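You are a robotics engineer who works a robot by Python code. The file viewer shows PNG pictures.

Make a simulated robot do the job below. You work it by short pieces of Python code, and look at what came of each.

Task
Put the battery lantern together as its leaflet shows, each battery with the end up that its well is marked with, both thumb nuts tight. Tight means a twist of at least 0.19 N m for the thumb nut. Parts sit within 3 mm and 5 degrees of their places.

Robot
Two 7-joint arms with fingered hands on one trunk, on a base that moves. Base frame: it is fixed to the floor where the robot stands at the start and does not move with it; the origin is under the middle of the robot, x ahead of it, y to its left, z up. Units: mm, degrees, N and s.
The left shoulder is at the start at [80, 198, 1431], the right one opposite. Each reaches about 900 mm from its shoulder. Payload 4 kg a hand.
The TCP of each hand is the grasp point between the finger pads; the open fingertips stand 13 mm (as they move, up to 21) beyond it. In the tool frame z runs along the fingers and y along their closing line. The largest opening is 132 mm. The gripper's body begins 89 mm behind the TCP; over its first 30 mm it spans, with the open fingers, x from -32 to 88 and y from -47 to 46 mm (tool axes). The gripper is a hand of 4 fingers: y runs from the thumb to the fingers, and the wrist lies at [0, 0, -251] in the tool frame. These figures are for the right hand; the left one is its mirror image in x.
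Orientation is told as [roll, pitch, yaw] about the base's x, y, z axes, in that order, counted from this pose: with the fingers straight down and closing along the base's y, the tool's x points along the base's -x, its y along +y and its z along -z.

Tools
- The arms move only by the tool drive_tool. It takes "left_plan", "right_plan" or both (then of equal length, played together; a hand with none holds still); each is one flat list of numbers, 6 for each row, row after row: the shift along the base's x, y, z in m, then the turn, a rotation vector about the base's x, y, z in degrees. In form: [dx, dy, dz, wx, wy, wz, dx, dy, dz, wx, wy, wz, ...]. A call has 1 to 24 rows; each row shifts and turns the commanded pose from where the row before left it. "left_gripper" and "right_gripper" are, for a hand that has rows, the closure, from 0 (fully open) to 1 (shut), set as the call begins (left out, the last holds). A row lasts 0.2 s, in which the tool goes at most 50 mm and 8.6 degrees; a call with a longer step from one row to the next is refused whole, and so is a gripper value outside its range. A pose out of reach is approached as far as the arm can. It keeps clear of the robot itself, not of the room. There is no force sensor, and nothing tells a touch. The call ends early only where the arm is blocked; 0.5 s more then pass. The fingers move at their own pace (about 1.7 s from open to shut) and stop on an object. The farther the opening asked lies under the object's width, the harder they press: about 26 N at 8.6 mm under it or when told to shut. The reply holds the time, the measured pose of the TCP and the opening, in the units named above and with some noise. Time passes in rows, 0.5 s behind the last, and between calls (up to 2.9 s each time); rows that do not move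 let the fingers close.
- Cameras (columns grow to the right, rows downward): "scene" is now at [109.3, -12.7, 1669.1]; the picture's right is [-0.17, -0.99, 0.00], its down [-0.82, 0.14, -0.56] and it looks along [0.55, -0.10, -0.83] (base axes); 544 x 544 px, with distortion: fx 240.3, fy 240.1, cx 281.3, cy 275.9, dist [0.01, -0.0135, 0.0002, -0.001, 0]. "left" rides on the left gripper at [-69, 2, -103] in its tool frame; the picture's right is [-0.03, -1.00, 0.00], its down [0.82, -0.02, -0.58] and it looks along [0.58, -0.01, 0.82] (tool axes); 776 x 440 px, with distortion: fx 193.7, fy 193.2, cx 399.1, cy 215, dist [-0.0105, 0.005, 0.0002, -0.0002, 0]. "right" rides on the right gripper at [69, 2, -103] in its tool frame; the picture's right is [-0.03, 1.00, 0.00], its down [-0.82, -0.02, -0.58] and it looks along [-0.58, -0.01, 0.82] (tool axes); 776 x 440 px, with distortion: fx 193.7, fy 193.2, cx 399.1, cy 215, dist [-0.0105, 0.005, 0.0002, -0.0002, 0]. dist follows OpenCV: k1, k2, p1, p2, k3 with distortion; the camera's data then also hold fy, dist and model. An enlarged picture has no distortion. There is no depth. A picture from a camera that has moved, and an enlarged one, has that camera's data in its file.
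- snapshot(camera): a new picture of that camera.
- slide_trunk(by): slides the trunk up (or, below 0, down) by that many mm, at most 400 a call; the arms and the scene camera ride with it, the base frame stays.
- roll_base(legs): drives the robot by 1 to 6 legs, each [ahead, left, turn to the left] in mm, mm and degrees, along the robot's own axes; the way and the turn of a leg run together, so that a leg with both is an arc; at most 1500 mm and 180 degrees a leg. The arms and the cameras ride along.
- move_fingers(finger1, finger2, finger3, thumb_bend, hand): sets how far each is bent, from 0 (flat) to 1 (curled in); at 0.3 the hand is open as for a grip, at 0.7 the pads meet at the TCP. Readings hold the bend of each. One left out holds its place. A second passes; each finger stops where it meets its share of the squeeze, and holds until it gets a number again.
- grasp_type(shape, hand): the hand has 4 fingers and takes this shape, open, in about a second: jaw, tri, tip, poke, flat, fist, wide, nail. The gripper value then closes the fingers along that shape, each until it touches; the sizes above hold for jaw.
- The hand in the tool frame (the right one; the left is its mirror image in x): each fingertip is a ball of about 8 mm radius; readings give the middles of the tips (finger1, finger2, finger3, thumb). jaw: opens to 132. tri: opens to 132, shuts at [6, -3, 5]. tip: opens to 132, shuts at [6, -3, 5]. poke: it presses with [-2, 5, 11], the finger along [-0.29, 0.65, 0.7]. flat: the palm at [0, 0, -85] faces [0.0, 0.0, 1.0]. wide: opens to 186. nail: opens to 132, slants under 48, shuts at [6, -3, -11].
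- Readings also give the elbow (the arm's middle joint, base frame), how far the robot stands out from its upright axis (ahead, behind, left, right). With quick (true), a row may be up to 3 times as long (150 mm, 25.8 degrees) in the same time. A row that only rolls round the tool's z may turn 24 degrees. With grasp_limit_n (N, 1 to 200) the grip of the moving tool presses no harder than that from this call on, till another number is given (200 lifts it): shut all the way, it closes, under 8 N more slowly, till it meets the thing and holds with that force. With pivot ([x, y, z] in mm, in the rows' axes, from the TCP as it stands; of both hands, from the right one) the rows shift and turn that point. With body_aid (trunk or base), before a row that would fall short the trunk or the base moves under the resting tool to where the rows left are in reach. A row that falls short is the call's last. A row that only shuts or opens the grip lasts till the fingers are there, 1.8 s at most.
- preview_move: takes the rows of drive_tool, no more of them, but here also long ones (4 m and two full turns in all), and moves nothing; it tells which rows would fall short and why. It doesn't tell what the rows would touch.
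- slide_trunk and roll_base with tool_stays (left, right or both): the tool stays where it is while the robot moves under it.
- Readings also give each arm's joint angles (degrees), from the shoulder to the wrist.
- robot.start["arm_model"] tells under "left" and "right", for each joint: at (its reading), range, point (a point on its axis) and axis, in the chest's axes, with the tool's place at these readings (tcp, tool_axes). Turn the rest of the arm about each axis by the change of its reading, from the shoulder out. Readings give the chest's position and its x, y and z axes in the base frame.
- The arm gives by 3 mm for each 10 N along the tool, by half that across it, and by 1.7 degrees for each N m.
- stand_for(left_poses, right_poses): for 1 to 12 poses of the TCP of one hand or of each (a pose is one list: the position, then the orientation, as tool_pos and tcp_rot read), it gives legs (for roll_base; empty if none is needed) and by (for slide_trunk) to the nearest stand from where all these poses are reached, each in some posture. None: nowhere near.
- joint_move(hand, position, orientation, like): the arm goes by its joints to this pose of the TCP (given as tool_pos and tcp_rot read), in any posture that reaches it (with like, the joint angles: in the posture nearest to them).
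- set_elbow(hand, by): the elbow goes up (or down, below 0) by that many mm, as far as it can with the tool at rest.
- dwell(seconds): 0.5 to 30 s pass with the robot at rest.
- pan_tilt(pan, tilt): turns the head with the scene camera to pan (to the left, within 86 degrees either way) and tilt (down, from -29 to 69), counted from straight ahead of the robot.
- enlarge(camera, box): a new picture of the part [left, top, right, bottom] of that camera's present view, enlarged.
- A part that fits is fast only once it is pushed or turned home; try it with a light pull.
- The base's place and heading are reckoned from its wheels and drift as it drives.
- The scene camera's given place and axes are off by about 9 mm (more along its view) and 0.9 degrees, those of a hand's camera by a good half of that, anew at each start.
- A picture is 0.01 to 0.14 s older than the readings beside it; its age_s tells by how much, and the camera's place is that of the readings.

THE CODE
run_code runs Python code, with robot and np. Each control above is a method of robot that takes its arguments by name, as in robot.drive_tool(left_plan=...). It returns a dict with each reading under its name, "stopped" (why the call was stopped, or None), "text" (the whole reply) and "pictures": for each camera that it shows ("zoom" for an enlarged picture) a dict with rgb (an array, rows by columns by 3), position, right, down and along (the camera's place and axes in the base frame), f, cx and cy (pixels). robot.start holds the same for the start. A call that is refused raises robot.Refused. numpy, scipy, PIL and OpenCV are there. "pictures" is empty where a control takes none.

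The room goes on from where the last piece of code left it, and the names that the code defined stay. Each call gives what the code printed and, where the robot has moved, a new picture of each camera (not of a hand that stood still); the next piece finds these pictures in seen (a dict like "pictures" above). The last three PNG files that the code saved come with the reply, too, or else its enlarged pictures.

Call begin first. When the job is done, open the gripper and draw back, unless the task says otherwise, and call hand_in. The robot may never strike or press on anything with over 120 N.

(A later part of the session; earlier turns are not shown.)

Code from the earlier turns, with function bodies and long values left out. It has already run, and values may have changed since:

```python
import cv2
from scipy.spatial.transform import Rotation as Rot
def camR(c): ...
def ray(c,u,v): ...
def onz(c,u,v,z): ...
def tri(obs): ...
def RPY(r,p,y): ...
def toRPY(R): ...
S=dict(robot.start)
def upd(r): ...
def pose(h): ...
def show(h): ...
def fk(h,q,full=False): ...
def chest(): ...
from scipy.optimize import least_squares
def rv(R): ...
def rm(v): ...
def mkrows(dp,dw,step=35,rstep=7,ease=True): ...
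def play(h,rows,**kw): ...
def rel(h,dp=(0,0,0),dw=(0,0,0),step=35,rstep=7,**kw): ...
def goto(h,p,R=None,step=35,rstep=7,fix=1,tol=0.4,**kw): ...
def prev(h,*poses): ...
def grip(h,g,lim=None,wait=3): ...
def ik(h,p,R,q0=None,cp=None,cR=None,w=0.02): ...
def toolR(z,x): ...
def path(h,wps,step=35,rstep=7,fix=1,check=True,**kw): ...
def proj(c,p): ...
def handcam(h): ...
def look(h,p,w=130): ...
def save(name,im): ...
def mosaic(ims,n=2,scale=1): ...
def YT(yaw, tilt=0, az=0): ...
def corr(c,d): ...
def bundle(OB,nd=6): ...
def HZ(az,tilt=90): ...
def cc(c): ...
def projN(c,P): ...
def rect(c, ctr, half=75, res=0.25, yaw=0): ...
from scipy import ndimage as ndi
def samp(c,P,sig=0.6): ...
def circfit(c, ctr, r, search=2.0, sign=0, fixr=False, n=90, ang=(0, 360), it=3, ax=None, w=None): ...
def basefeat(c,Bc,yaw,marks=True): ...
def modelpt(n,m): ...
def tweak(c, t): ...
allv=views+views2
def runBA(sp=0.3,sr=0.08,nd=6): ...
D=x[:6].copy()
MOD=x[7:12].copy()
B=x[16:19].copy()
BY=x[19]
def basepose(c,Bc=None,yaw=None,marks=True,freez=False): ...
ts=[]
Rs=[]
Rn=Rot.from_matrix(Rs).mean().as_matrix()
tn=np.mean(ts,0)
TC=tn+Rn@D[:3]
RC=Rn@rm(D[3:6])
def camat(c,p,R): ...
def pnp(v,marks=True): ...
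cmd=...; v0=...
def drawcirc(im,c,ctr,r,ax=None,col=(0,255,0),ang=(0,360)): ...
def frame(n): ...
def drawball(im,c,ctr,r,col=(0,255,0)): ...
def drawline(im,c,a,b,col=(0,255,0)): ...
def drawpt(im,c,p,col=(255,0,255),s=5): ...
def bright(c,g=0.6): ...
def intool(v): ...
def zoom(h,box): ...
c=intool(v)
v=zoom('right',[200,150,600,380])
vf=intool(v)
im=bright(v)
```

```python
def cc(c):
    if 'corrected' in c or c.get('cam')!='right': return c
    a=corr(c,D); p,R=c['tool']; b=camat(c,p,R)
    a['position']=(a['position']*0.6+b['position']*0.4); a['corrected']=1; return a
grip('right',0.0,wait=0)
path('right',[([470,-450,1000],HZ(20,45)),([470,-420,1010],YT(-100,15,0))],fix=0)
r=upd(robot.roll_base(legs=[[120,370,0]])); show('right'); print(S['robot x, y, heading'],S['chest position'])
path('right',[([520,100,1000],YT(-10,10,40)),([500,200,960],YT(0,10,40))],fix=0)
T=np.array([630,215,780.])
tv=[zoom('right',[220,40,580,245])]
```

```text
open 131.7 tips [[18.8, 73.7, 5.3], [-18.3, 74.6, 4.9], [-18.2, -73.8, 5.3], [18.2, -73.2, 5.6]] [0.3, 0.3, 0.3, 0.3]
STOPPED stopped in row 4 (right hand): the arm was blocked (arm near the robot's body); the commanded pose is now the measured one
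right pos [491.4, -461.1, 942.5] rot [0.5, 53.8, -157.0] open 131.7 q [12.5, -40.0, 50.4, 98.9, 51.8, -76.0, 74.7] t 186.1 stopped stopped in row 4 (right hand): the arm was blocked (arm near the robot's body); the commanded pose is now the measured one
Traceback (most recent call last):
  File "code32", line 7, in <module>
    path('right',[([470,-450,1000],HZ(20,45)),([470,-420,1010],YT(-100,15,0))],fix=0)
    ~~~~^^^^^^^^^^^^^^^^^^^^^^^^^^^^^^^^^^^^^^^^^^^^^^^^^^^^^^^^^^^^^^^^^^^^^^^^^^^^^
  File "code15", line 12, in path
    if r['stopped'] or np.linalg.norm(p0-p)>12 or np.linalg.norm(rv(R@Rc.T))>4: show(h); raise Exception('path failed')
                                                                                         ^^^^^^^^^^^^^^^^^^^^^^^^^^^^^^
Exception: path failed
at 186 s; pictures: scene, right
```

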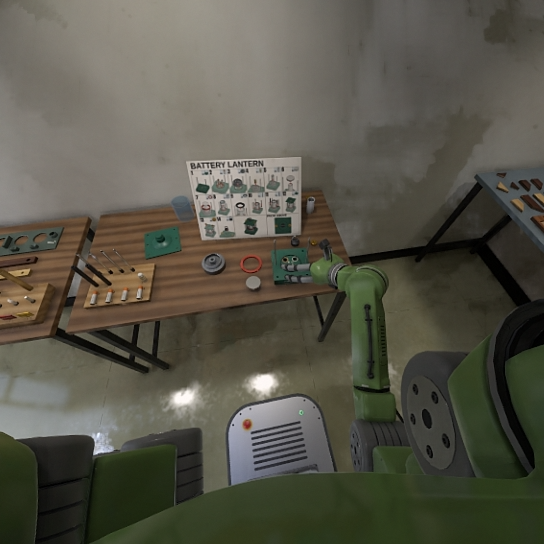

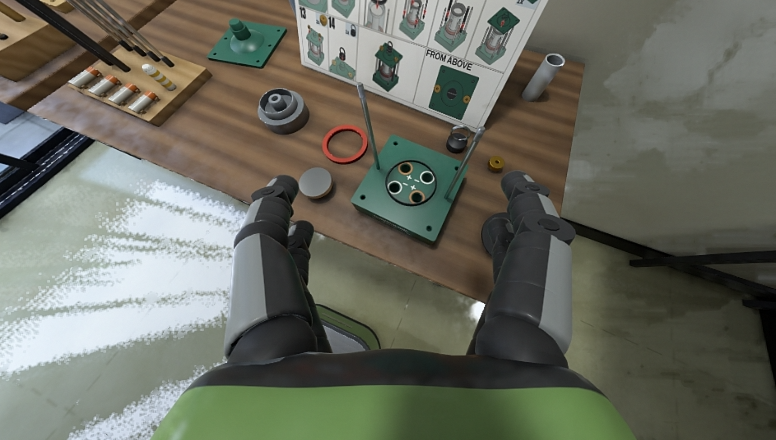

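```python
path('right',[([510,-461,990],HZ(25,35)),([500,-440,1005],YT(-100,10,0))],fix=0,step=25,rstep=5)
r=upd(robot.roll_base(legs=[[120,370,0]])); show('right'); print(S['robot x, y, heading'],S['chest position'])
path('right',[([520,130,1000],YT(-10,10,40)),([500,200,960],YT(0,10,40))],fix=0)
T=np.array([630,215,780.])
tv=[zoom('right',[220,40,580,245])]
```

```text
right pos [502.0, -441.1, 1006.1] rot [9.6, 2.0, -99.6] open 131.7 q [-5.6, -12.4, 80.2, 55.0, 60.3, -148.9, 76.5] t 191.6 stopped None
right pos [621.3, -67.7, 1006.1] rot [9.5, 2.2, -99.6] open 131.7 q [-5.4, -12.7, 80.5, 55.2, 60.5, -149.0, 76.5] t 194.4 stopped None
[89.9, 88.0, 0.7] [90.4, 84.3, 1312.5]
right pos [500.4, 198.1, 959.7] rot [6.6, -7.8, -0.8] open 131.7 q [-42.9, -13.9, 70.2, 62.3, 52.4, -138.8, 6.7] t 199.1 stopped None
at 199 s; pictures: scene, right, left, 290_zoom.png
```

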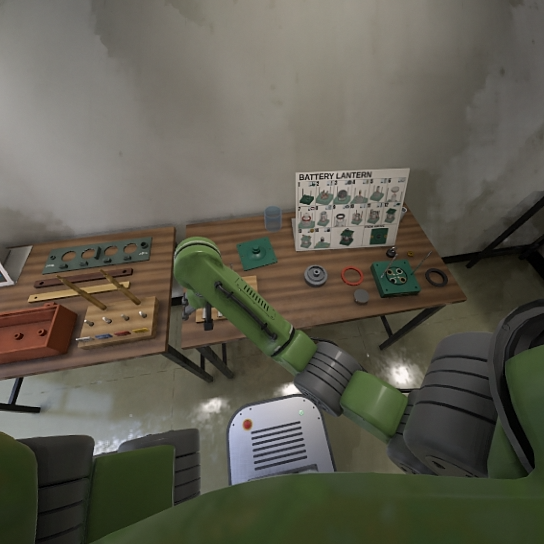

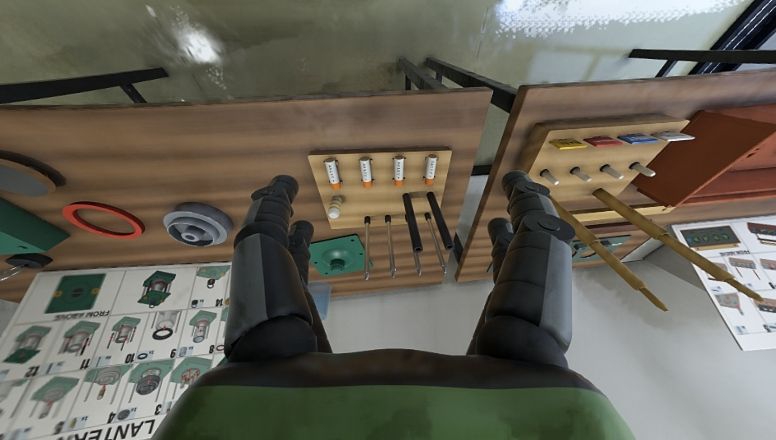

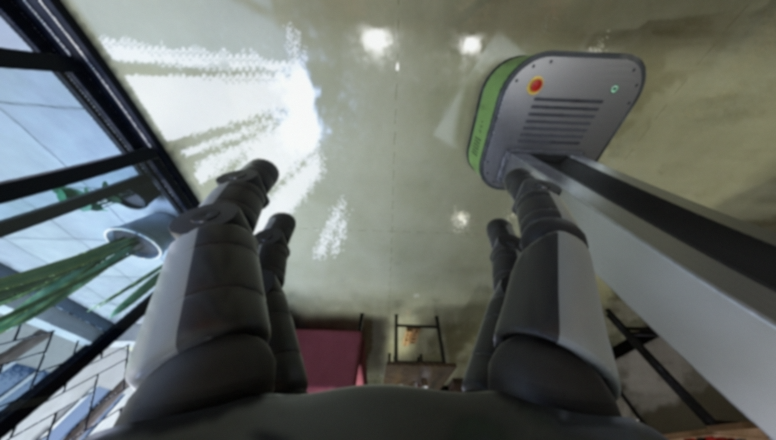

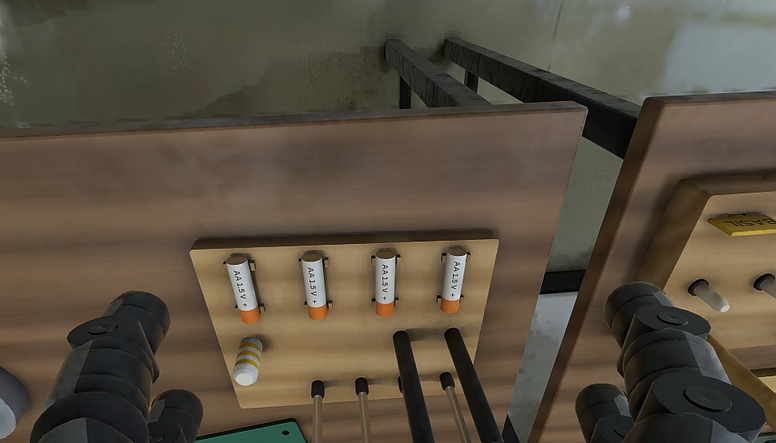

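```python
tv=[look('right',T,260)]
for p,R in [([490,200,870],YT(0,5,40)),([500,130,960],YT(30,5,40)),([600,200,975],YT(0,10,40))]:
    path('right',[(p,R)],fix=0); tv.append(look('right',T+[0,0,20],330))
save('m',mosaic([bright(v,0.8) for v in tv]))
```

```text
right pos [490.6, 199.3, 869.8] rot [3.3, -3.8, 0.0] open 131.7 q [-43.7, -10.2, 57.9, 59.1, 45.0, -127.1, -0.7] t 200.7 stopped None
right pos [499.1, 131.8, 961.6] rot [1.0, -5.0, 29.9] open 131.7 q [-35.4, -20.6, 75.6, 63.9, 62.9, -150.6, -21.4] t 202.4 stopped None
right pos [600.8, 199.1, 974.0] rot [6.4, -7.7, -0.2] open 131.7 q [-34.8, 7.3, 61.4, 46.3, 49.5, -132.5, -5.9] t 204.7 stopped None
at 205 s; pictures: scene, right, m.png
```

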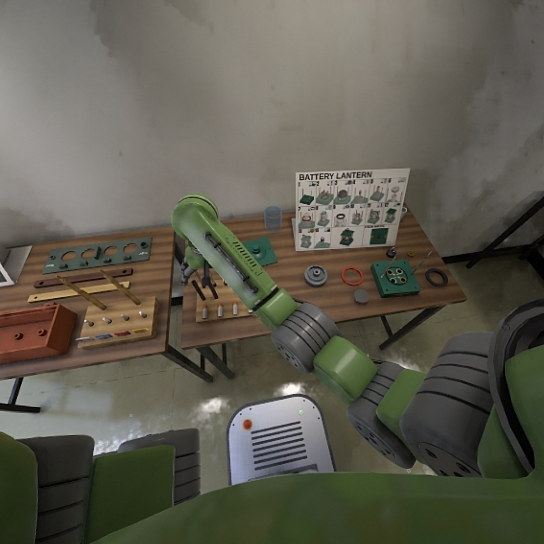

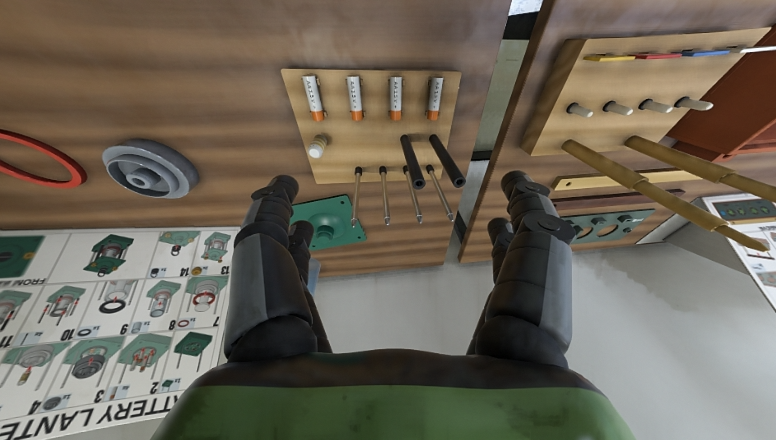

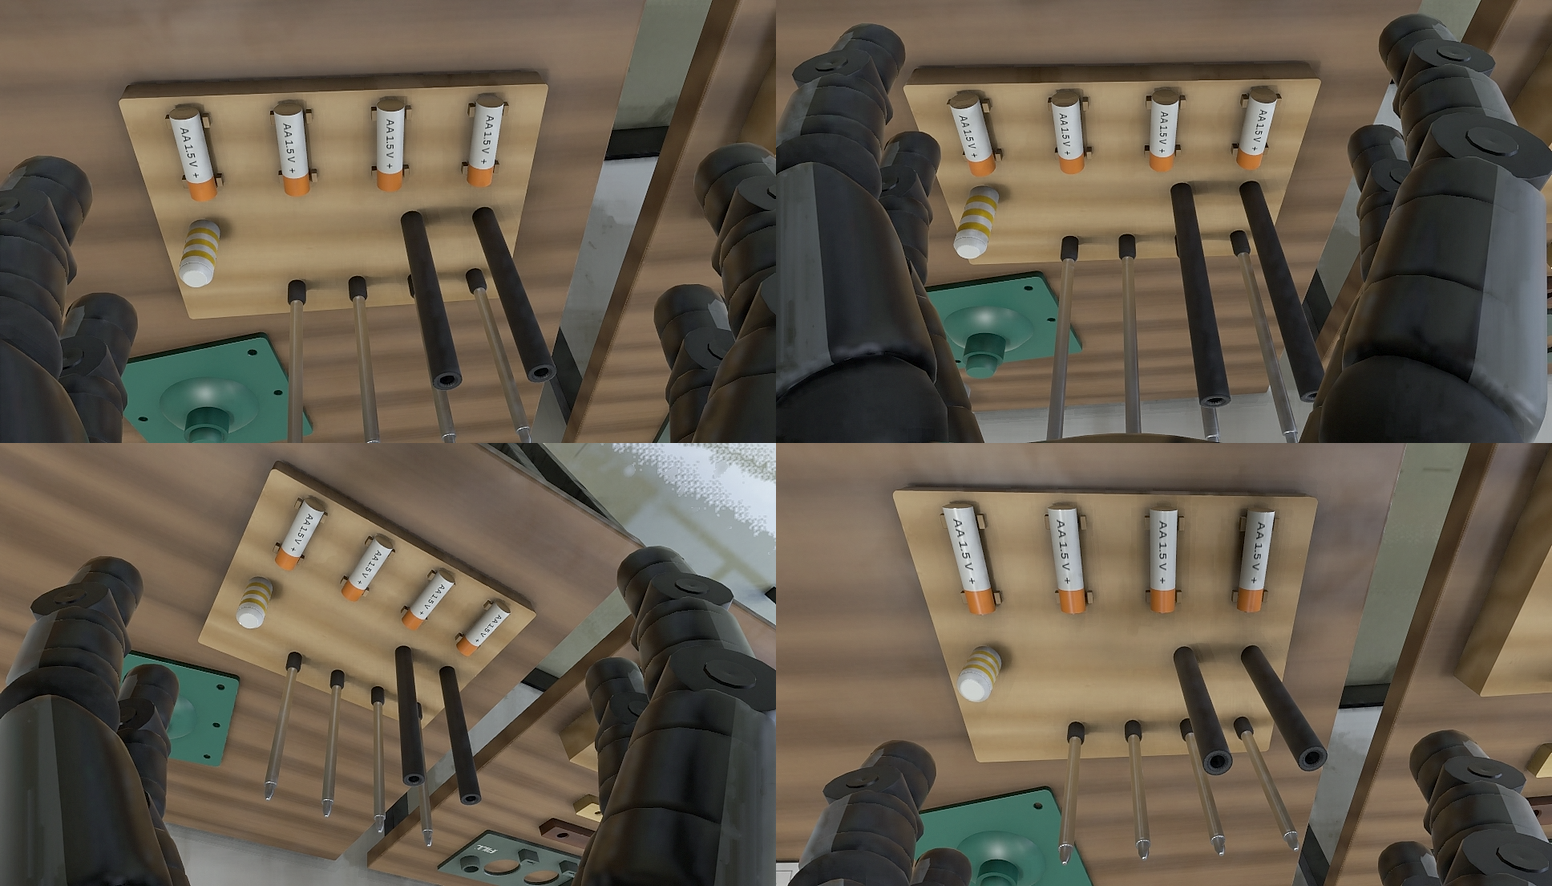

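```python
def mtri(vs,pts,n=2,W=776,H=443):
    obs=[]
    for (u,v) in pts:
        k=int(v//H)*n+int(u//W); obs.append((cc(vs[k]),u%W,v%H))
    p,e=tri(obs); return p,round(max(e),2)
for nm,pts in dict(
 trayNR=[(119,100),(904,86),(274,468),(892,491)],trayNL=[(549,85),(1322,79),(537,611),(1319,497)],trayFR=[(189,318),(198,641),(974,760)],
 trayNRbot=[(127,84),(914,66),(277,461)],
 led=[(197,274),(971,247),(249,617),(973,688)],
 s1=[(448,380),(1215,401),(414,779),(1218,761)],s2=[(542,374),(471,799),(1313,757)],
 p1=[(269,799),(1065,861)],p2=[(326,815),(1145,856)],p3=[(380,832),(1220,852)],p4=[(428,845),(1293,848)],
 b1near=[(183,110),(966,101),(316,501),(958,506)],b2near=[(289,106),(1066,97),(385,539),(1062,506)],b3near=[(390,102),(1166,94),(445,574),(1164,506)],b4near=[(490,99),(1265,93),(503,607),(1262,507)],
 ).items(): print(nm,mtri(tv,pts))
save('m',mosaic([rect(cc(v),[615,215,786],half=125,res=0.33)[0] for v in (tv[0],tv[3])]))
```

```text
trayNR (array([538.93,  83.04, 778.03]), np.float64(1.43))
trayNL (array([547.02, 301.08, 776.47]), np.float64(2.06))
trayFR (array([693.11,  77.12, 781.86]), np.float64(1.65))
trayNRbot (array([540.06,  82.54, 758.66]), np.float64(1.72))
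led (array([625.05, 103.64, 814.96]), np.float64(1.69))
s1 (array([628.14, 228.24, 900.08]), np.float64(0.97))
s2 (array([628.7 , 272.28, 901.64]), np.float64(0.82))
p1 (array([672.79, 152.04, 911.32]), np.float64(0.11))
p2 (array([675.9 , 191.27, 909.79]), np.float64(0.38))
p3 (array([673.39, 228.94, 913.52]), np.float64(0.07))
p4 (array([674.86, 266.96, 913.25]), np.float64(0.3))
b1near (array([544.59, 113.72, 783.53]), np.float64(1.49))
b2near (array([546.31, 164.83, 782.95]), np.float64(1.54))
b3near (array([548.75, 216.43, 781.75]), np.float64(1.08))
b4near (array([549.87, 268.32, 784.62]), np.float64(1.0))
at 205 s; pictures: m.png
```

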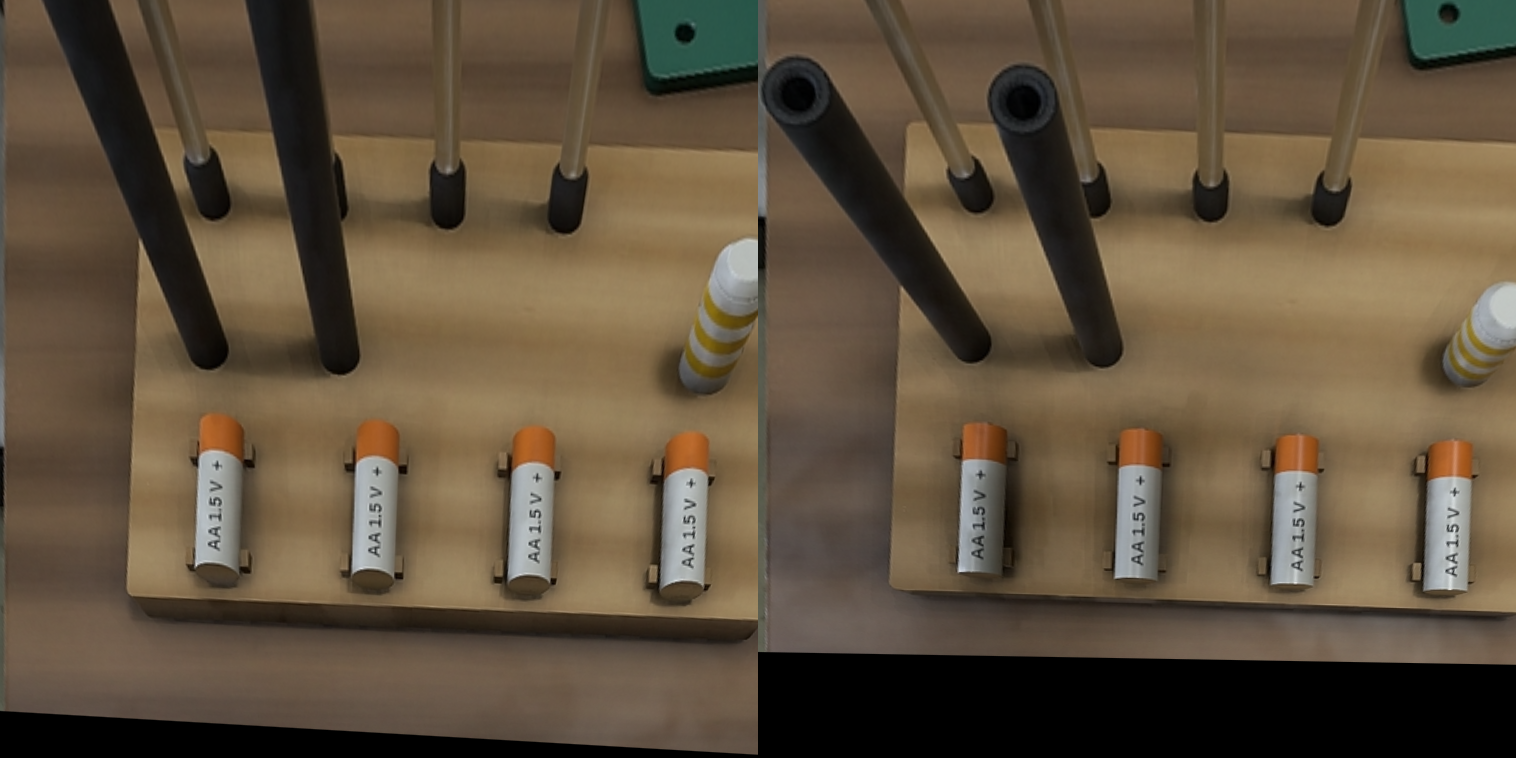

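```python
def unit(v): v=np.array(v,float); return v/np.linalg.norm(v)
def cyledges(c,a,b,r,search=2,sign=0,n=30,sides=(1,-1),w=None):
    a=np.array(a,float);b=np.array(b,float);d=unit(b-a); C=np.linspace(a,b,n); o=np.array(c['position'])
    m=a-o; m-=d*(m@d); L=np.linalg.norm(m); m/=L; nn=np.cross(d,m); s=np.arange(-search,search+1e-6,0.05); out=[]
    for sd in sides:
        e=sd*nn*np.sqrt(1-(r/L)**2)-m*r/L
        P=C[:,None,:]+(r+s)[None,:,None]*e
        I=samp(c,P); G=ndi.gaussian_filter1d(I,2,axis=1,order=1)
        g=np.linalg.norm(G,axis=2) if sign==0 else sign*(G@(np.ones(3)/3 if w is None else np.array(w)))
        g=np.nan_to_num(g); j=g.argmax(1); st=g.max(1); ok=(st>0.3*np.median(st))&(j>0)&(j<len(s)-1)&(st>0)
        R_=P[np.arange(n),j][ok]-o; R_/=np.linalg.norm(R_,axis=1)[:,None]; out.append((o,R_,sd))
    return out
def cylres(E,a,d,r):
    out=[]
    for o,R_,sd in E:
        N=np.cross(d,R_); N/=np.linalg.norm(N,axis=1)[:,None]; out.append(-sd*(N@(a-o))-r)
    return np.concatenate(out)
def cylfit(cs,a,b,r,search=2,sign=0,sig=(3,3,3,3,0.5),it=3,w=None,ax=None):
    # sig: priors (mm) for shift along e1,e2, end-to-end lean along e1,e2, and radius
    a=np.array(a,float);b=np.array(b,float); F=frame(b-a) if ax is None else ax; x=np.zeros(5); a0,b0,r0=a,b,r
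    def un(x): return a0+F[:,:2]@(x[:2]-x[2:4]/2),b0+F[:,:2]@(x[:2]+x[2:4]/2),r0+x[4]
    for k in range(it):
        a,b,r=un(x); E=sum([cyledges(c,a,b,r,search,sign,w=w) for c in cs],[])
        def f(x):
            a,b,r=un(x); return np.r_[cylres(E,a,unit(b-a),r)/0.15,x/np.array(sig)]
        s=least_squares(f,x,loss='cauchy'); x=s.x; search=max(0.6,search*0.5)
    a,b,r=un(x); return a,b,r,float(np.median(np.abs(s.fun[:-5]))*0.15)
def drawcyl(im,c,a,b,r,col=(0,255,0)):
    a=np.array(a,float);b=np.array(b,float);d=unit(b-a);o=np.array(c['position']); m=a-o; m-=d*(m@d); L=np.linalg.norm(m); m/=L; nn=np.cross(d,m)
    for sd in(1,-1):
        e=(sd*nn*np.sqrt(1-(r/L)**2)-m*r/L)*r; drawline(im,c,a+e,b+e,col)
    drawcirc(im,c,a,r,frame(d),col); drawcirc(im,c,b,r,frame(d),col); return im
def opening(h,mm,**kw): return grip(h,float(np.clip(1-mm/132.,0,1)),**kw)
TY=-2.1; ub=rm([0,0,TY])@[1,0,0]
BAT=[np.array([569.6,112.8,784.6])+rm([0,0,TY])@[0,51.6*i,0] for i in range(4)]
path('right',[([520,150,975],YT(TY,0,0))],fix=0)
opening('right',30)
Rg=YT(TY); bv=[]
for dy,dz in [(60,70),(-50,70),(0,35)]:
    path('right',[(BAT[0]-Rg@[-18,0,5]+[0,dy,dz],Rg)],fix=0); bv.append(look('right',BAT[0],150))
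cs=[cc(v) for v in bv]+[cc(v) for v in tv]
a,b,r,e=cylfit(cs,BAT[0]-18*ub,BAT[0]+10*ub,7.15,sign=-1,w=[0,0,1]); print(a,b,r,e)
ims=[]
for c in cs[:3]:
    im=bright(c,0.8); m=a+18*unit(b-a); drawcyl(im,c,m-25*unit(b-a),m+25*unit(b-a),r); ims.append(im)
save('m',mosaic(ims))
```

```text
right pos [519.2, 149.6, 975.0] rot [0.0, 0.1, -2.2] open 131.7 q [-36.0, -11.3, 83.7, 41.1, 61.6, -149.7, 10.4] t 206.1 stopped None
open 30.3 tips [[18.0, 22.8, 5.2], [-17.9, 22.8, 4.8], [-18.7, -23.3, 5.1], [18.6, -24.0, 5.2]] [0.61, 0.61, 0.61, 0.61]
right pos [551.6, 173.6, 860.2] rot [0.0, 0.2, -2.3] open 30.4 q [-36.1, 2.1, 55.1, 43.5, 44.2, -125.5, -6.9] t 211.2 stopped None
right pos [551.5, 64.0, 857.7] rot [-0.3, -0.4, -1.6] open 30.4 q [-24.2, -13.8, 62.9, 54.4, 46.4, -129.7, -16.8] t 212.8 stopped None
right pos [551.6, 114.2, 824.3] rot [-0.1, 0.3, -2.3] open 30.4 q [-29.7, -5.8, 55.1, 48.6, 41.7, -121.3, -15.8] t 213.5 stopped None
[551.59 112.98 785.29] [579.58 112.08 785.69] 6.998150287307462 0.14666168958223036
at 214 s; pictures: scene, right, m.png
```

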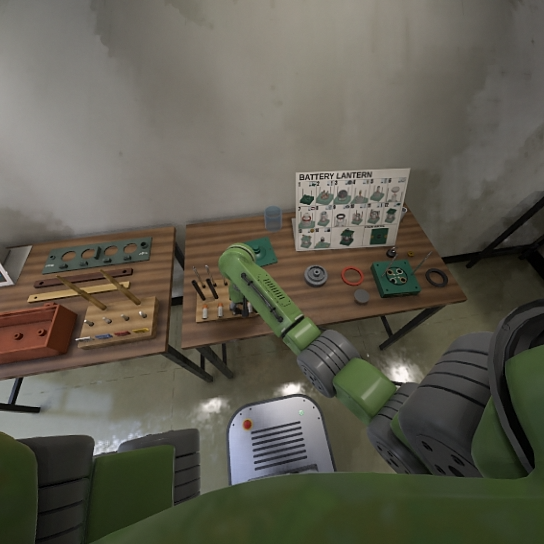

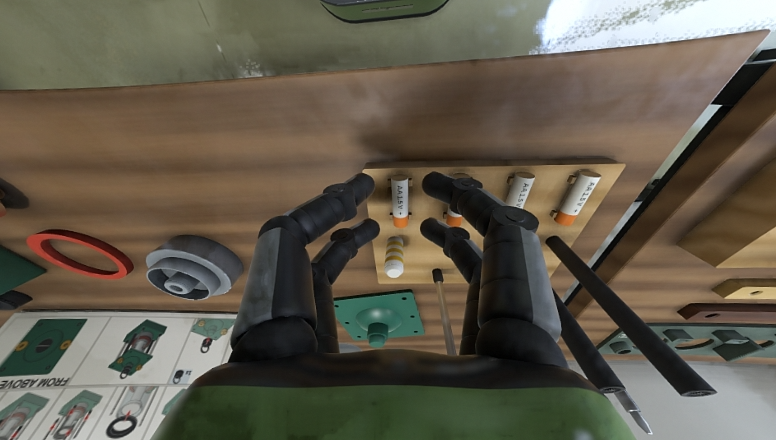

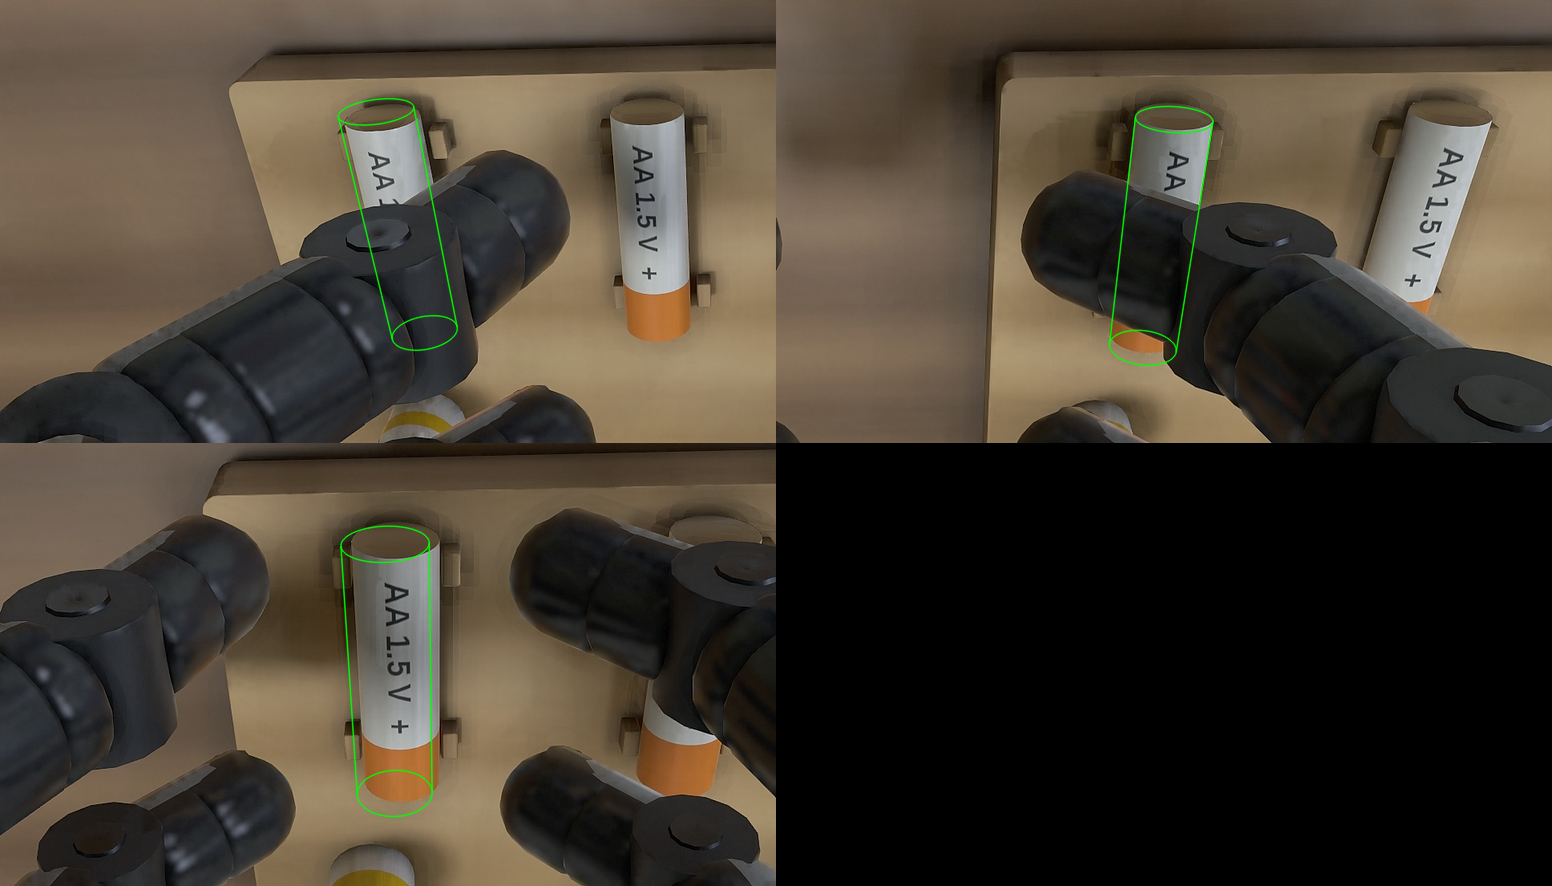

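```python
def ontoplane(c,u,v,p,n):
    o,d=ray(c,u,v); return o+d*((np.array(p)-o)@n)/(d@n)
def batfit(v,ctr,d=(-1,0,0),span=(-18,8),search=3,sig=(3,3,2,0.3,0.01),rr=7.0):
    # in the tool frame; d: from the minus end to the plus end
    c=intool(v); d=unit(d); ctr=np.array(ctr,float); F=np.array([[0,1,0],[0,0,1],[1,0,0.]]).T
    a,b,r,e=cylfit([c],ctr+span[0]*d,ctr+span[1]*d,rr,search,sign=-1,w=[0,0,1],sig=sig,ax=F)
    d=unit(b-a); m=a-span[0]*d
    # orange boundary along the side facing the camera
    o=c['position']-m; o-=d*(o@d); o=unit(o); s=np.arange(5,22,0.05)
    I=samp(c,(m+o*r+s[:,None]*d)[None])[0]; g=ndi.gaussian_filter1d(I[:,0]-I[:,2],3,order=1); so=s[np.nanargmax(g)]
    return m,d,so,e
v=bv[2]; p,R=v['tool']
m,d,so,e=batfit(v,R.T@(BAT[0]-p)); print(m,d,so,e)
c=intool(v)
print('near end top edge',ontoplane(c,395,559-443,m-[0,0,7],np.array([0,0,1.])),'far end top edge',ontoplane(c,402,802-443,m-[0,0,7],np.array([0,0,1.])),'orange',m+so*d)
print('tray corner',ontoplane(c,204,497-443,m+[0,0,7],np.array([0,0,1.])))
for uv in [(452,548),(452,583),(450,720),(450,757)]: print('chock',ontoplane(c,uv[0],uv[1]-443,m+[0,0,1],np.array([0,0,1.])))
print('world',p+R@m)
```

```text
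[-18.25  -0.21  38.59] [-1.  0.  0.] 8.699999999999987 0.0008051655996372808
near end top edge [ 9.09 -0.21 31.59] far end top edge [-38.77  -0.04  31.59] orange [-26.95  -0.18  38.59]
tray corner [ 13.94 -31.04  45.59]
chock [ 6.99  8.81 39.59]
chock [ 0.78  8.88 39.59]
chock [-26.5    8.8   39.59]
chock [-34.8    8.88  39.59]
world [569.62 113.2  785.62]
at 214 s; pictures: none, as the robot has not moved
```

```python
def trel(h,d,w=(0,0,0),**kw):
    p,R=pose(h); return rel(h,R@np.array(d,float),R@np.array(w,float),**kw)
trel('right',[3.0,-0.2,22],step=15)
v=look('right',BAT[0],130); m,d,so,e=batfit(v,[-18,0,16.6]); ctr=m+(so-12)*d; print(ctr,d,e)
trel('right',[ctr[0]+18,ctr[1],ctr[2]-6.5],step=8)
v=look('right',BAT[0],130); m,d,so,e=batfit(v,[-18,0,6.5],span=(-22,-10)); print(m,d,so,e); show('right'); print(S['right_fingertips'])
opening('right',5,lim=20)
v2=look('right',BAT[0],130)
```

```text
[-18.35   0.98  17.58] [-1.  0. -0.] 0.0022722395208303325
[-18.    -0.73   6.91] [-1.    0.01  0.  ] 11.199999999999978 0.006221732983345164
right pos [549.4, 113.0, 791.8] rot [0.1, 0.1, -2.3] open 30.4 q [-29.8, -4.8, 50.2, 48.2, 38.2, -114.7, -19.3] t 215.2 stopped None
[[18.0, 22.8, 5.2], [-17.9, 22.8, 4.8], [-18.7, -23.3, 5.1], [18.6, -24.0, 5.2]]
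open 10.4 tips [[18.0, 3.5, 1.6], [-17.7, 10.5, 3.6], [-17.9, -10.9, 4.0], [18.5, -6.7, 2.5]] [0.73, 0.69, 0.69, 0.68]
at 221 s; pictures: scene, right, 318_zoom.png, 320_zoom.png, 323_zoom.png
```

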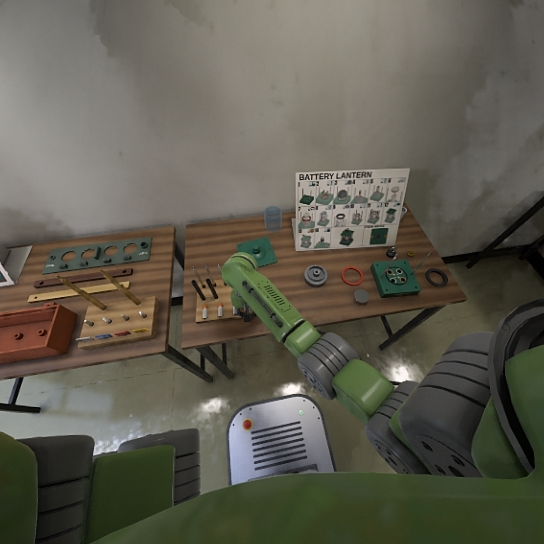

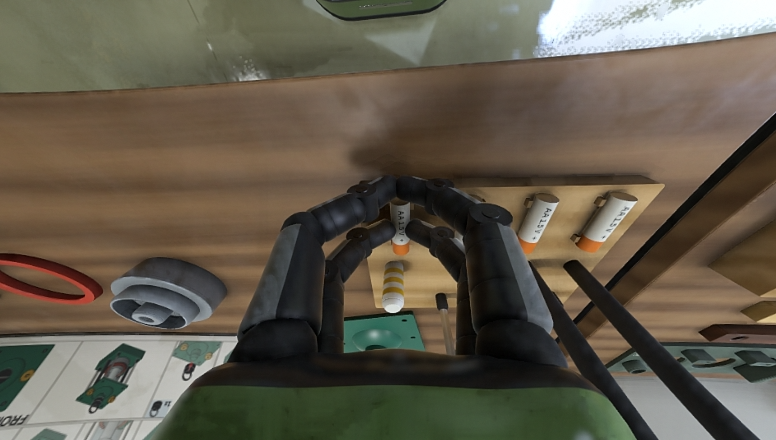

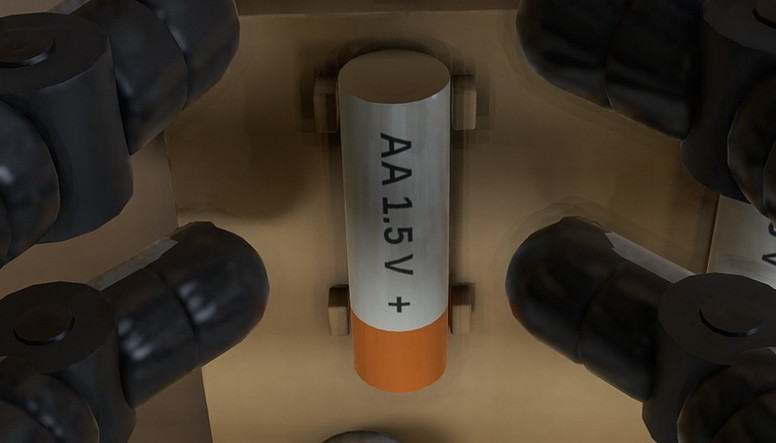

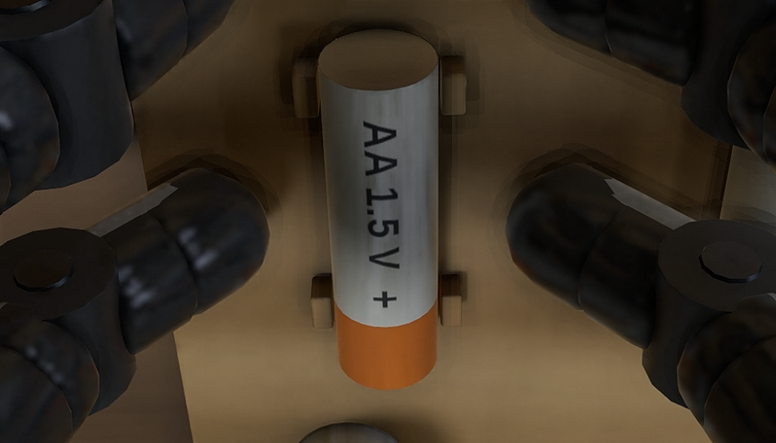

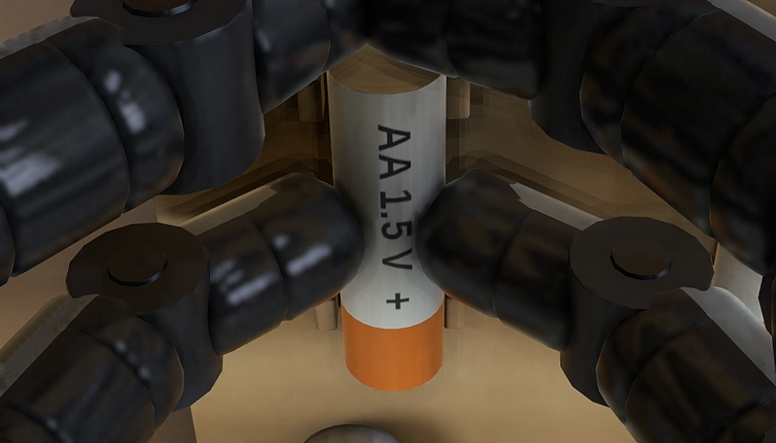

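```python
rel('right',[0,0,25],step=8)
v=look('right',pose('right')[0]+[15,0,-5],130); m,d,so,e=batfit(v,[-18,0,6.5],span=(8,20)); print(m,d,so,e); show('right'); print(S['right_fingertips'])
```

```text
[-18.02  -0.78   8.88] [-1.   -0.06  0.  ] 16.799999999999958 0.13376854901371527
right pos [549.5, 114.5, 817.9] rot [0.1, 0.1, -2.2] open 5.1 q [-29.9, -6.4, 54.8, 48.8, 41.0, -119.9, -16.4] t 222.7 stopped None
[[17.4, 10.0, 5.2], [-17.6, 9.9, 4.6], [-18.2, -9.9, 5.8], [17.6, -11.2, 5.0]]
at 223 s; pictures: scene, right, 326_zoom.png
```

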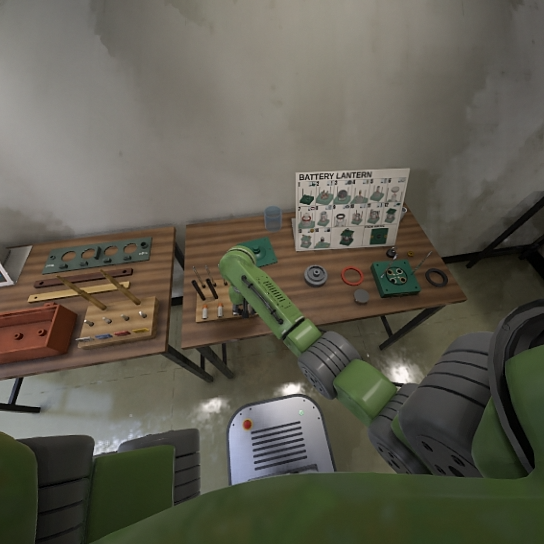

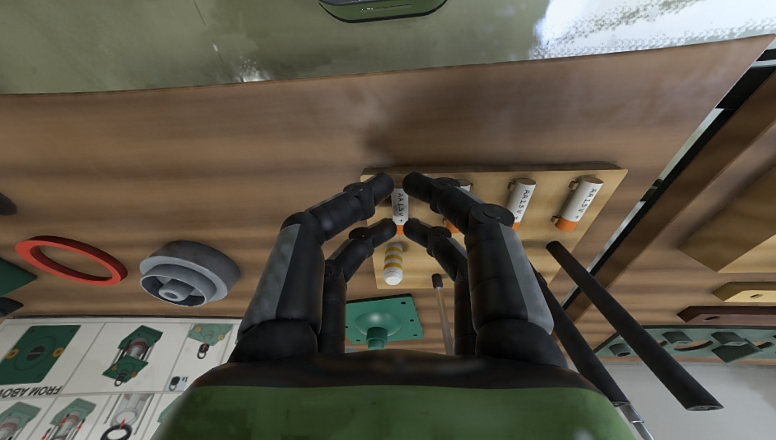

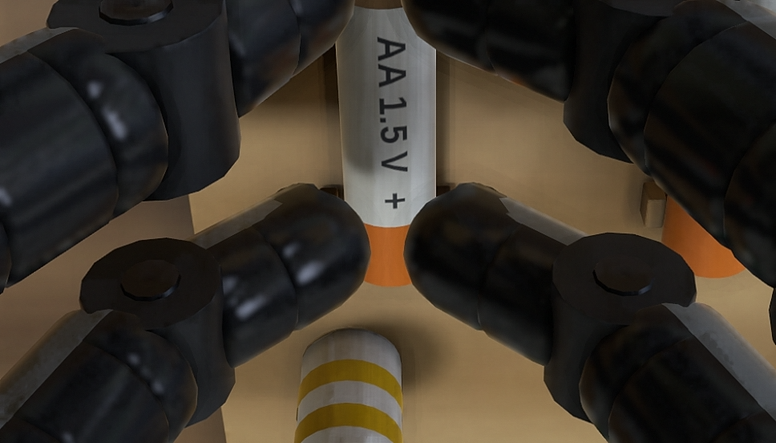

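```python
rel('right',[0,0,25],step=15)
r=upd(robot.grasp_type(shape='nail',hand='right'))
opening('right',24,wait=5)
v=zoom('right',[230,150,570,340]); vf=intool(v); im=bright(v)
for y in range(-70,71,10): drawline(im,vf,[28,y,-70],[28,y,20],(0,160,0) if y%50 else (255,255,0))
for z_ in range(-70,21,10): drawline(im,vf,[28,-70,z_],[28,70,z_],(0,160,0) if z_%50 else (255,255,0))
save('b',im)
v=zoom('right',[335,175,465,249]); c=intool(v); im=bright(v,0.5)
for t in S['right_fingertips']: drawball(im,c,t,8); drawpt(im,c,t)
save('a',im)
p,R=pose('right'); z=look('scene',p,45); save('c',bright(z))
```

```text
open 23.7 tips [[19.2, 20.2, -11.2], [-18.3, 19.3, -11.6], [-18.2, -20.9, -11.1], [17.9, -19.8, -11.1]] [0.69, 0.69, 0.68, 0.52]
at 228 s; pictures: scene, right, b.png, a.png, c.png
```

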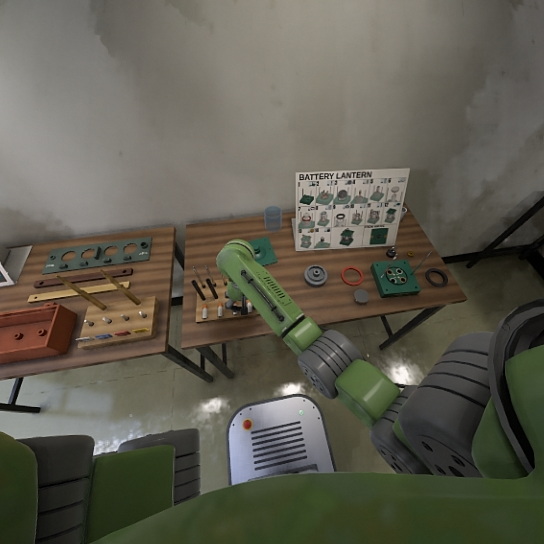

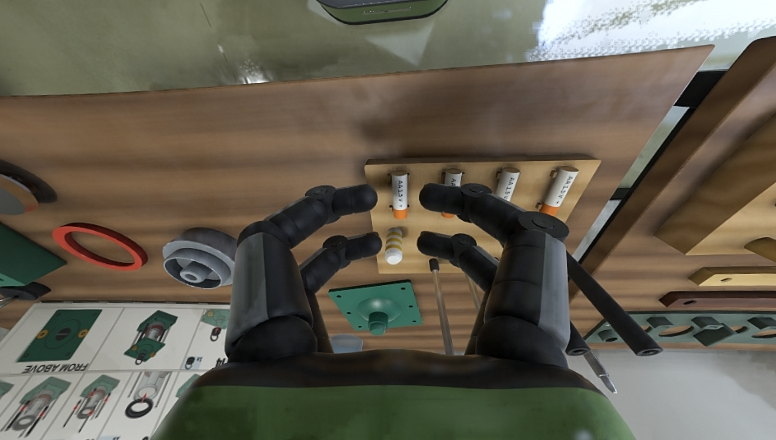

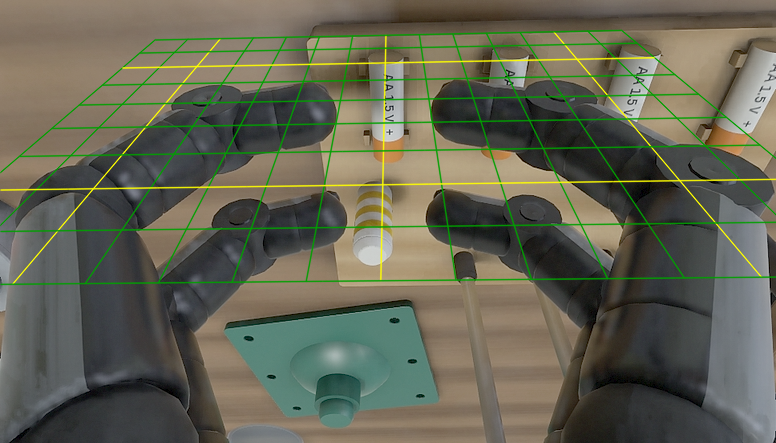

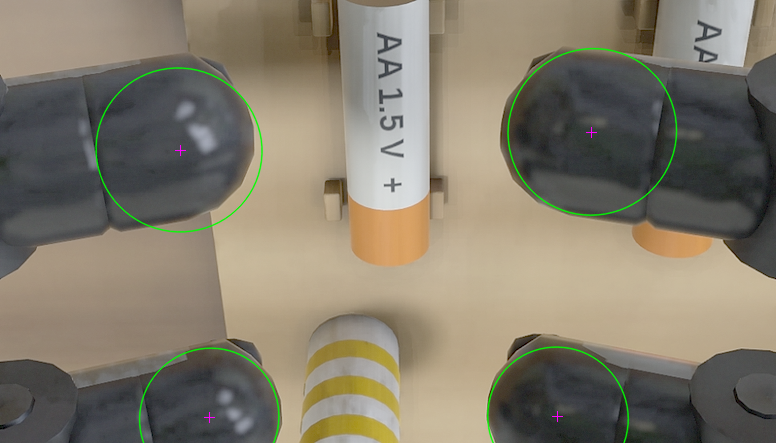

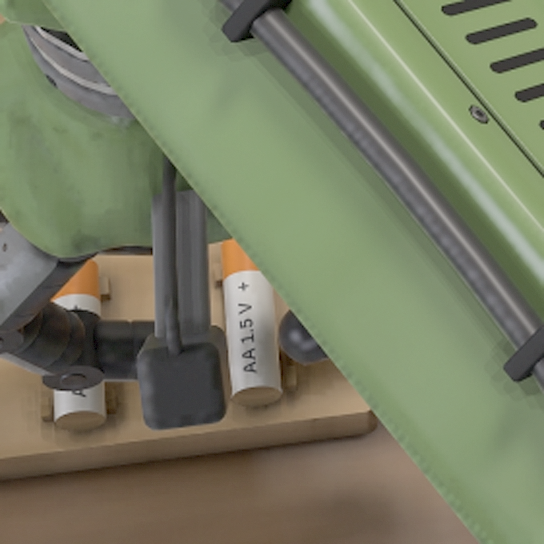

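```python
r=upd(robot.grasp_type(shape='jaw',hand='right'))
opening('right',24,wait=5,lim=5)
def batlook(guess,span=(-18,8),d=(-1,0,0),search=3):
    p,R=pose('right'); v=look('right',p+R@np.array(guess,float),130); m,d,so,e=batfit(v,guess,d,span=span,search=search); ctr=m+(so-12)*d
    print('bat ctr',ctr,'dir',d,'e %.3f'%e,'tcp',p); return ctr,d,v
p,R=pose('right'); goto('right',BAT[0]-Rg@[-18,0,20],Rg,fix=0,step=15)
ctr,d,v=batlook([-18,0,20])
trel('right',[ctr[0]+18,ctr[1],ctr[2]-8],step=8)
ctr,d,v=batlook([-18,0,8])
trel('right',[0,ctr[1],ctr[2]-5.2],step=2)
ctr,d,v=batlook([-18,0,6]); print(S['right_fingertips'])
opening('right',5,lim=5)
ctr,d,v=batlook([-18,0,6],span=(-20,-9)); 
```

```text
open 23.9 tips [[18.9, 19.3, 5.8], [-18.3, 20.5, 4.7], [-17.8, -20.4, 5.4], [17.7, -19.5, 5.4]] [0.63, 0.63, 0.63, 0.63]
bat ctr [-16.95   0.46  18.92] dir [-1.  0. -0.] e 0.001 tcp [551.2 113.1 804.3]
bat ctr [-18.25   0.62   7.94] dir [-1.  0. -0.] e 0.001 tcp [551.1 113.9 792.5]
bat ctr [-17.95   0.41   5.44] dir [-1.  0. -0.] e 0.003 tcp [549.9 112.9 790.9]
[[18.9, 19.3, 5.8], [-18.3, 20.5, 4.7], [-17.8, -20.4, 5.4], [17.7, -19.5, 5.4]]
open 9.2 tips [[18.1, 6.4, 2.4], [-17.9, 12.3, 4.6], [-18.4, -12.2, 5.3], [17.8, -7.5, 2.6]] [0.71, 0.67, 0.67, 0.68]
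bat ctr [-17.85  -0.28   5.05] dir [-1.  0. -0.] e 0.001 tcp [549.5 113.6 790.4]
at 238 s; pictures: scene, right, 343_zoom.png, 345_zoom.png, 348_zoom.png
```

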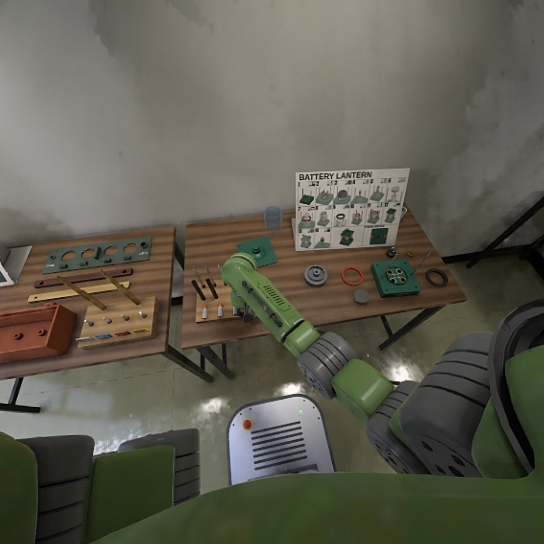

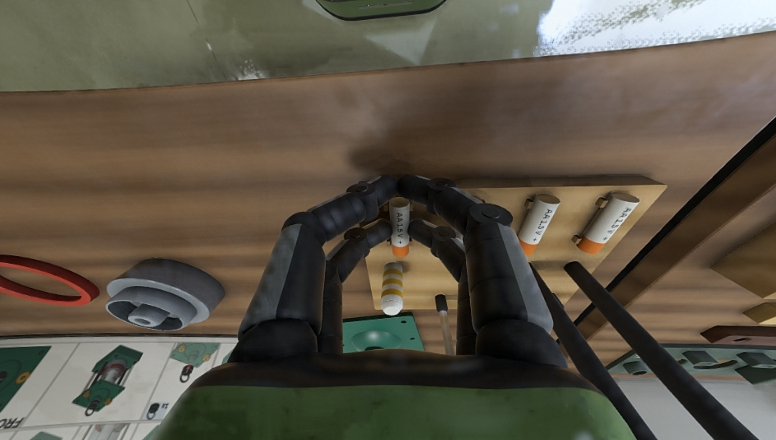

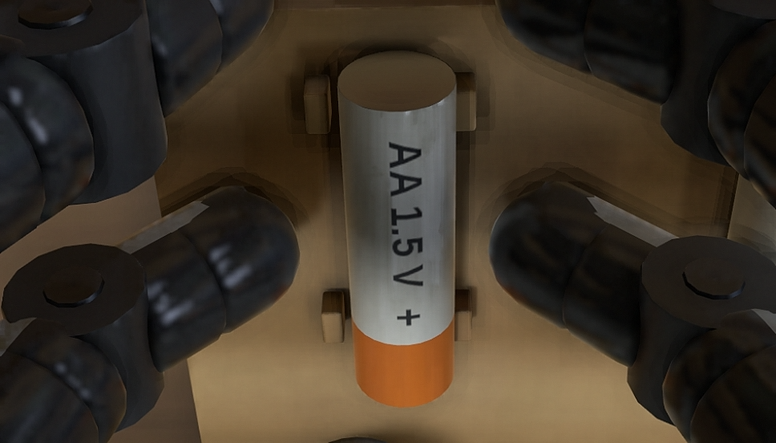

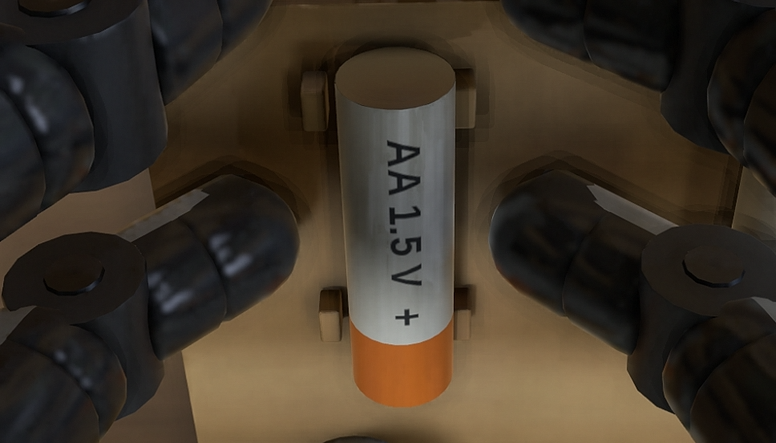

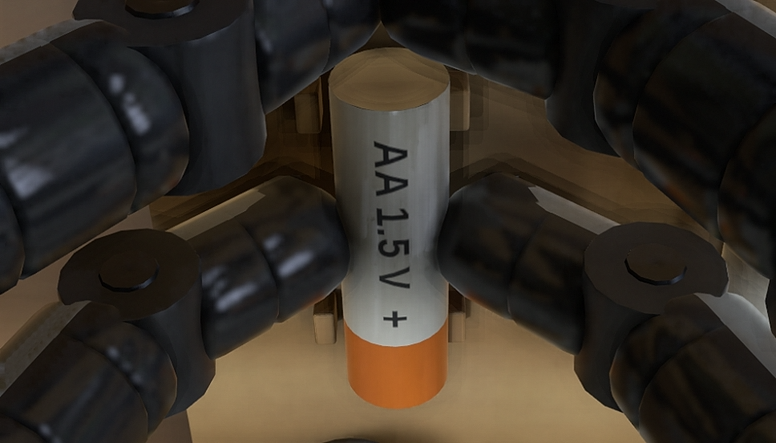

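```python
rel('right',[0,0,8],step=4)
ctr,d,v=batlook([-18,0,5],span=(-20,-9)); print(S['right_fingertips'],S['right_opening'])
rel('right',[0,0,24],step=8)
ctr,d,v=batlook([-18,0,5],span=(-20,-9)); print(S['right_fingertips'],S['right_opening'])
upd(robot.dwell(seconds=3))
ctr,d,v=batlook([-18,0,5],span=(-20,-9)); print(S['right_fingertips'],S['right_opening'])
```

```text
bat ctr [-17.7   -0.28   4.96] dir [-1.  0. -0.] e 0.000 tcp [549.9 113.9 798.6]
[[18.1, 6.4, 2.4], [-17.9, 12.3, 4.6], [-18.4, -12.2, 5.3], [17.8, -7.5, 2.6]] 9.2
bat ctr [-19.75  -0.89  -4.72] dir [-0.96 -0.02 -0.29] e 0.019 tcp [552.2 113.7 821.3]
[[18.1, 6.4, 2.4], [-17.9, 12.3, 4.6], [-18.4, -12.2, 5.3], [17.8, -7.5, 2.6]] 9.2
bat ctr [-15.6   -0.36   2.84] dir [-1.  0.  0.] e 0.026 tcp [552.2 113.8 821.2]
[[18.1, 6.4, 2.4], [-17.9, 12.3, 4.6], [-18.4, -12.2, 5.3], [17.8, -7.5, 2.6]] 9.2
at 243 s; pictures: scene, right, 351_zoom.png, 353_zoom.png, 355_zoom.png
```

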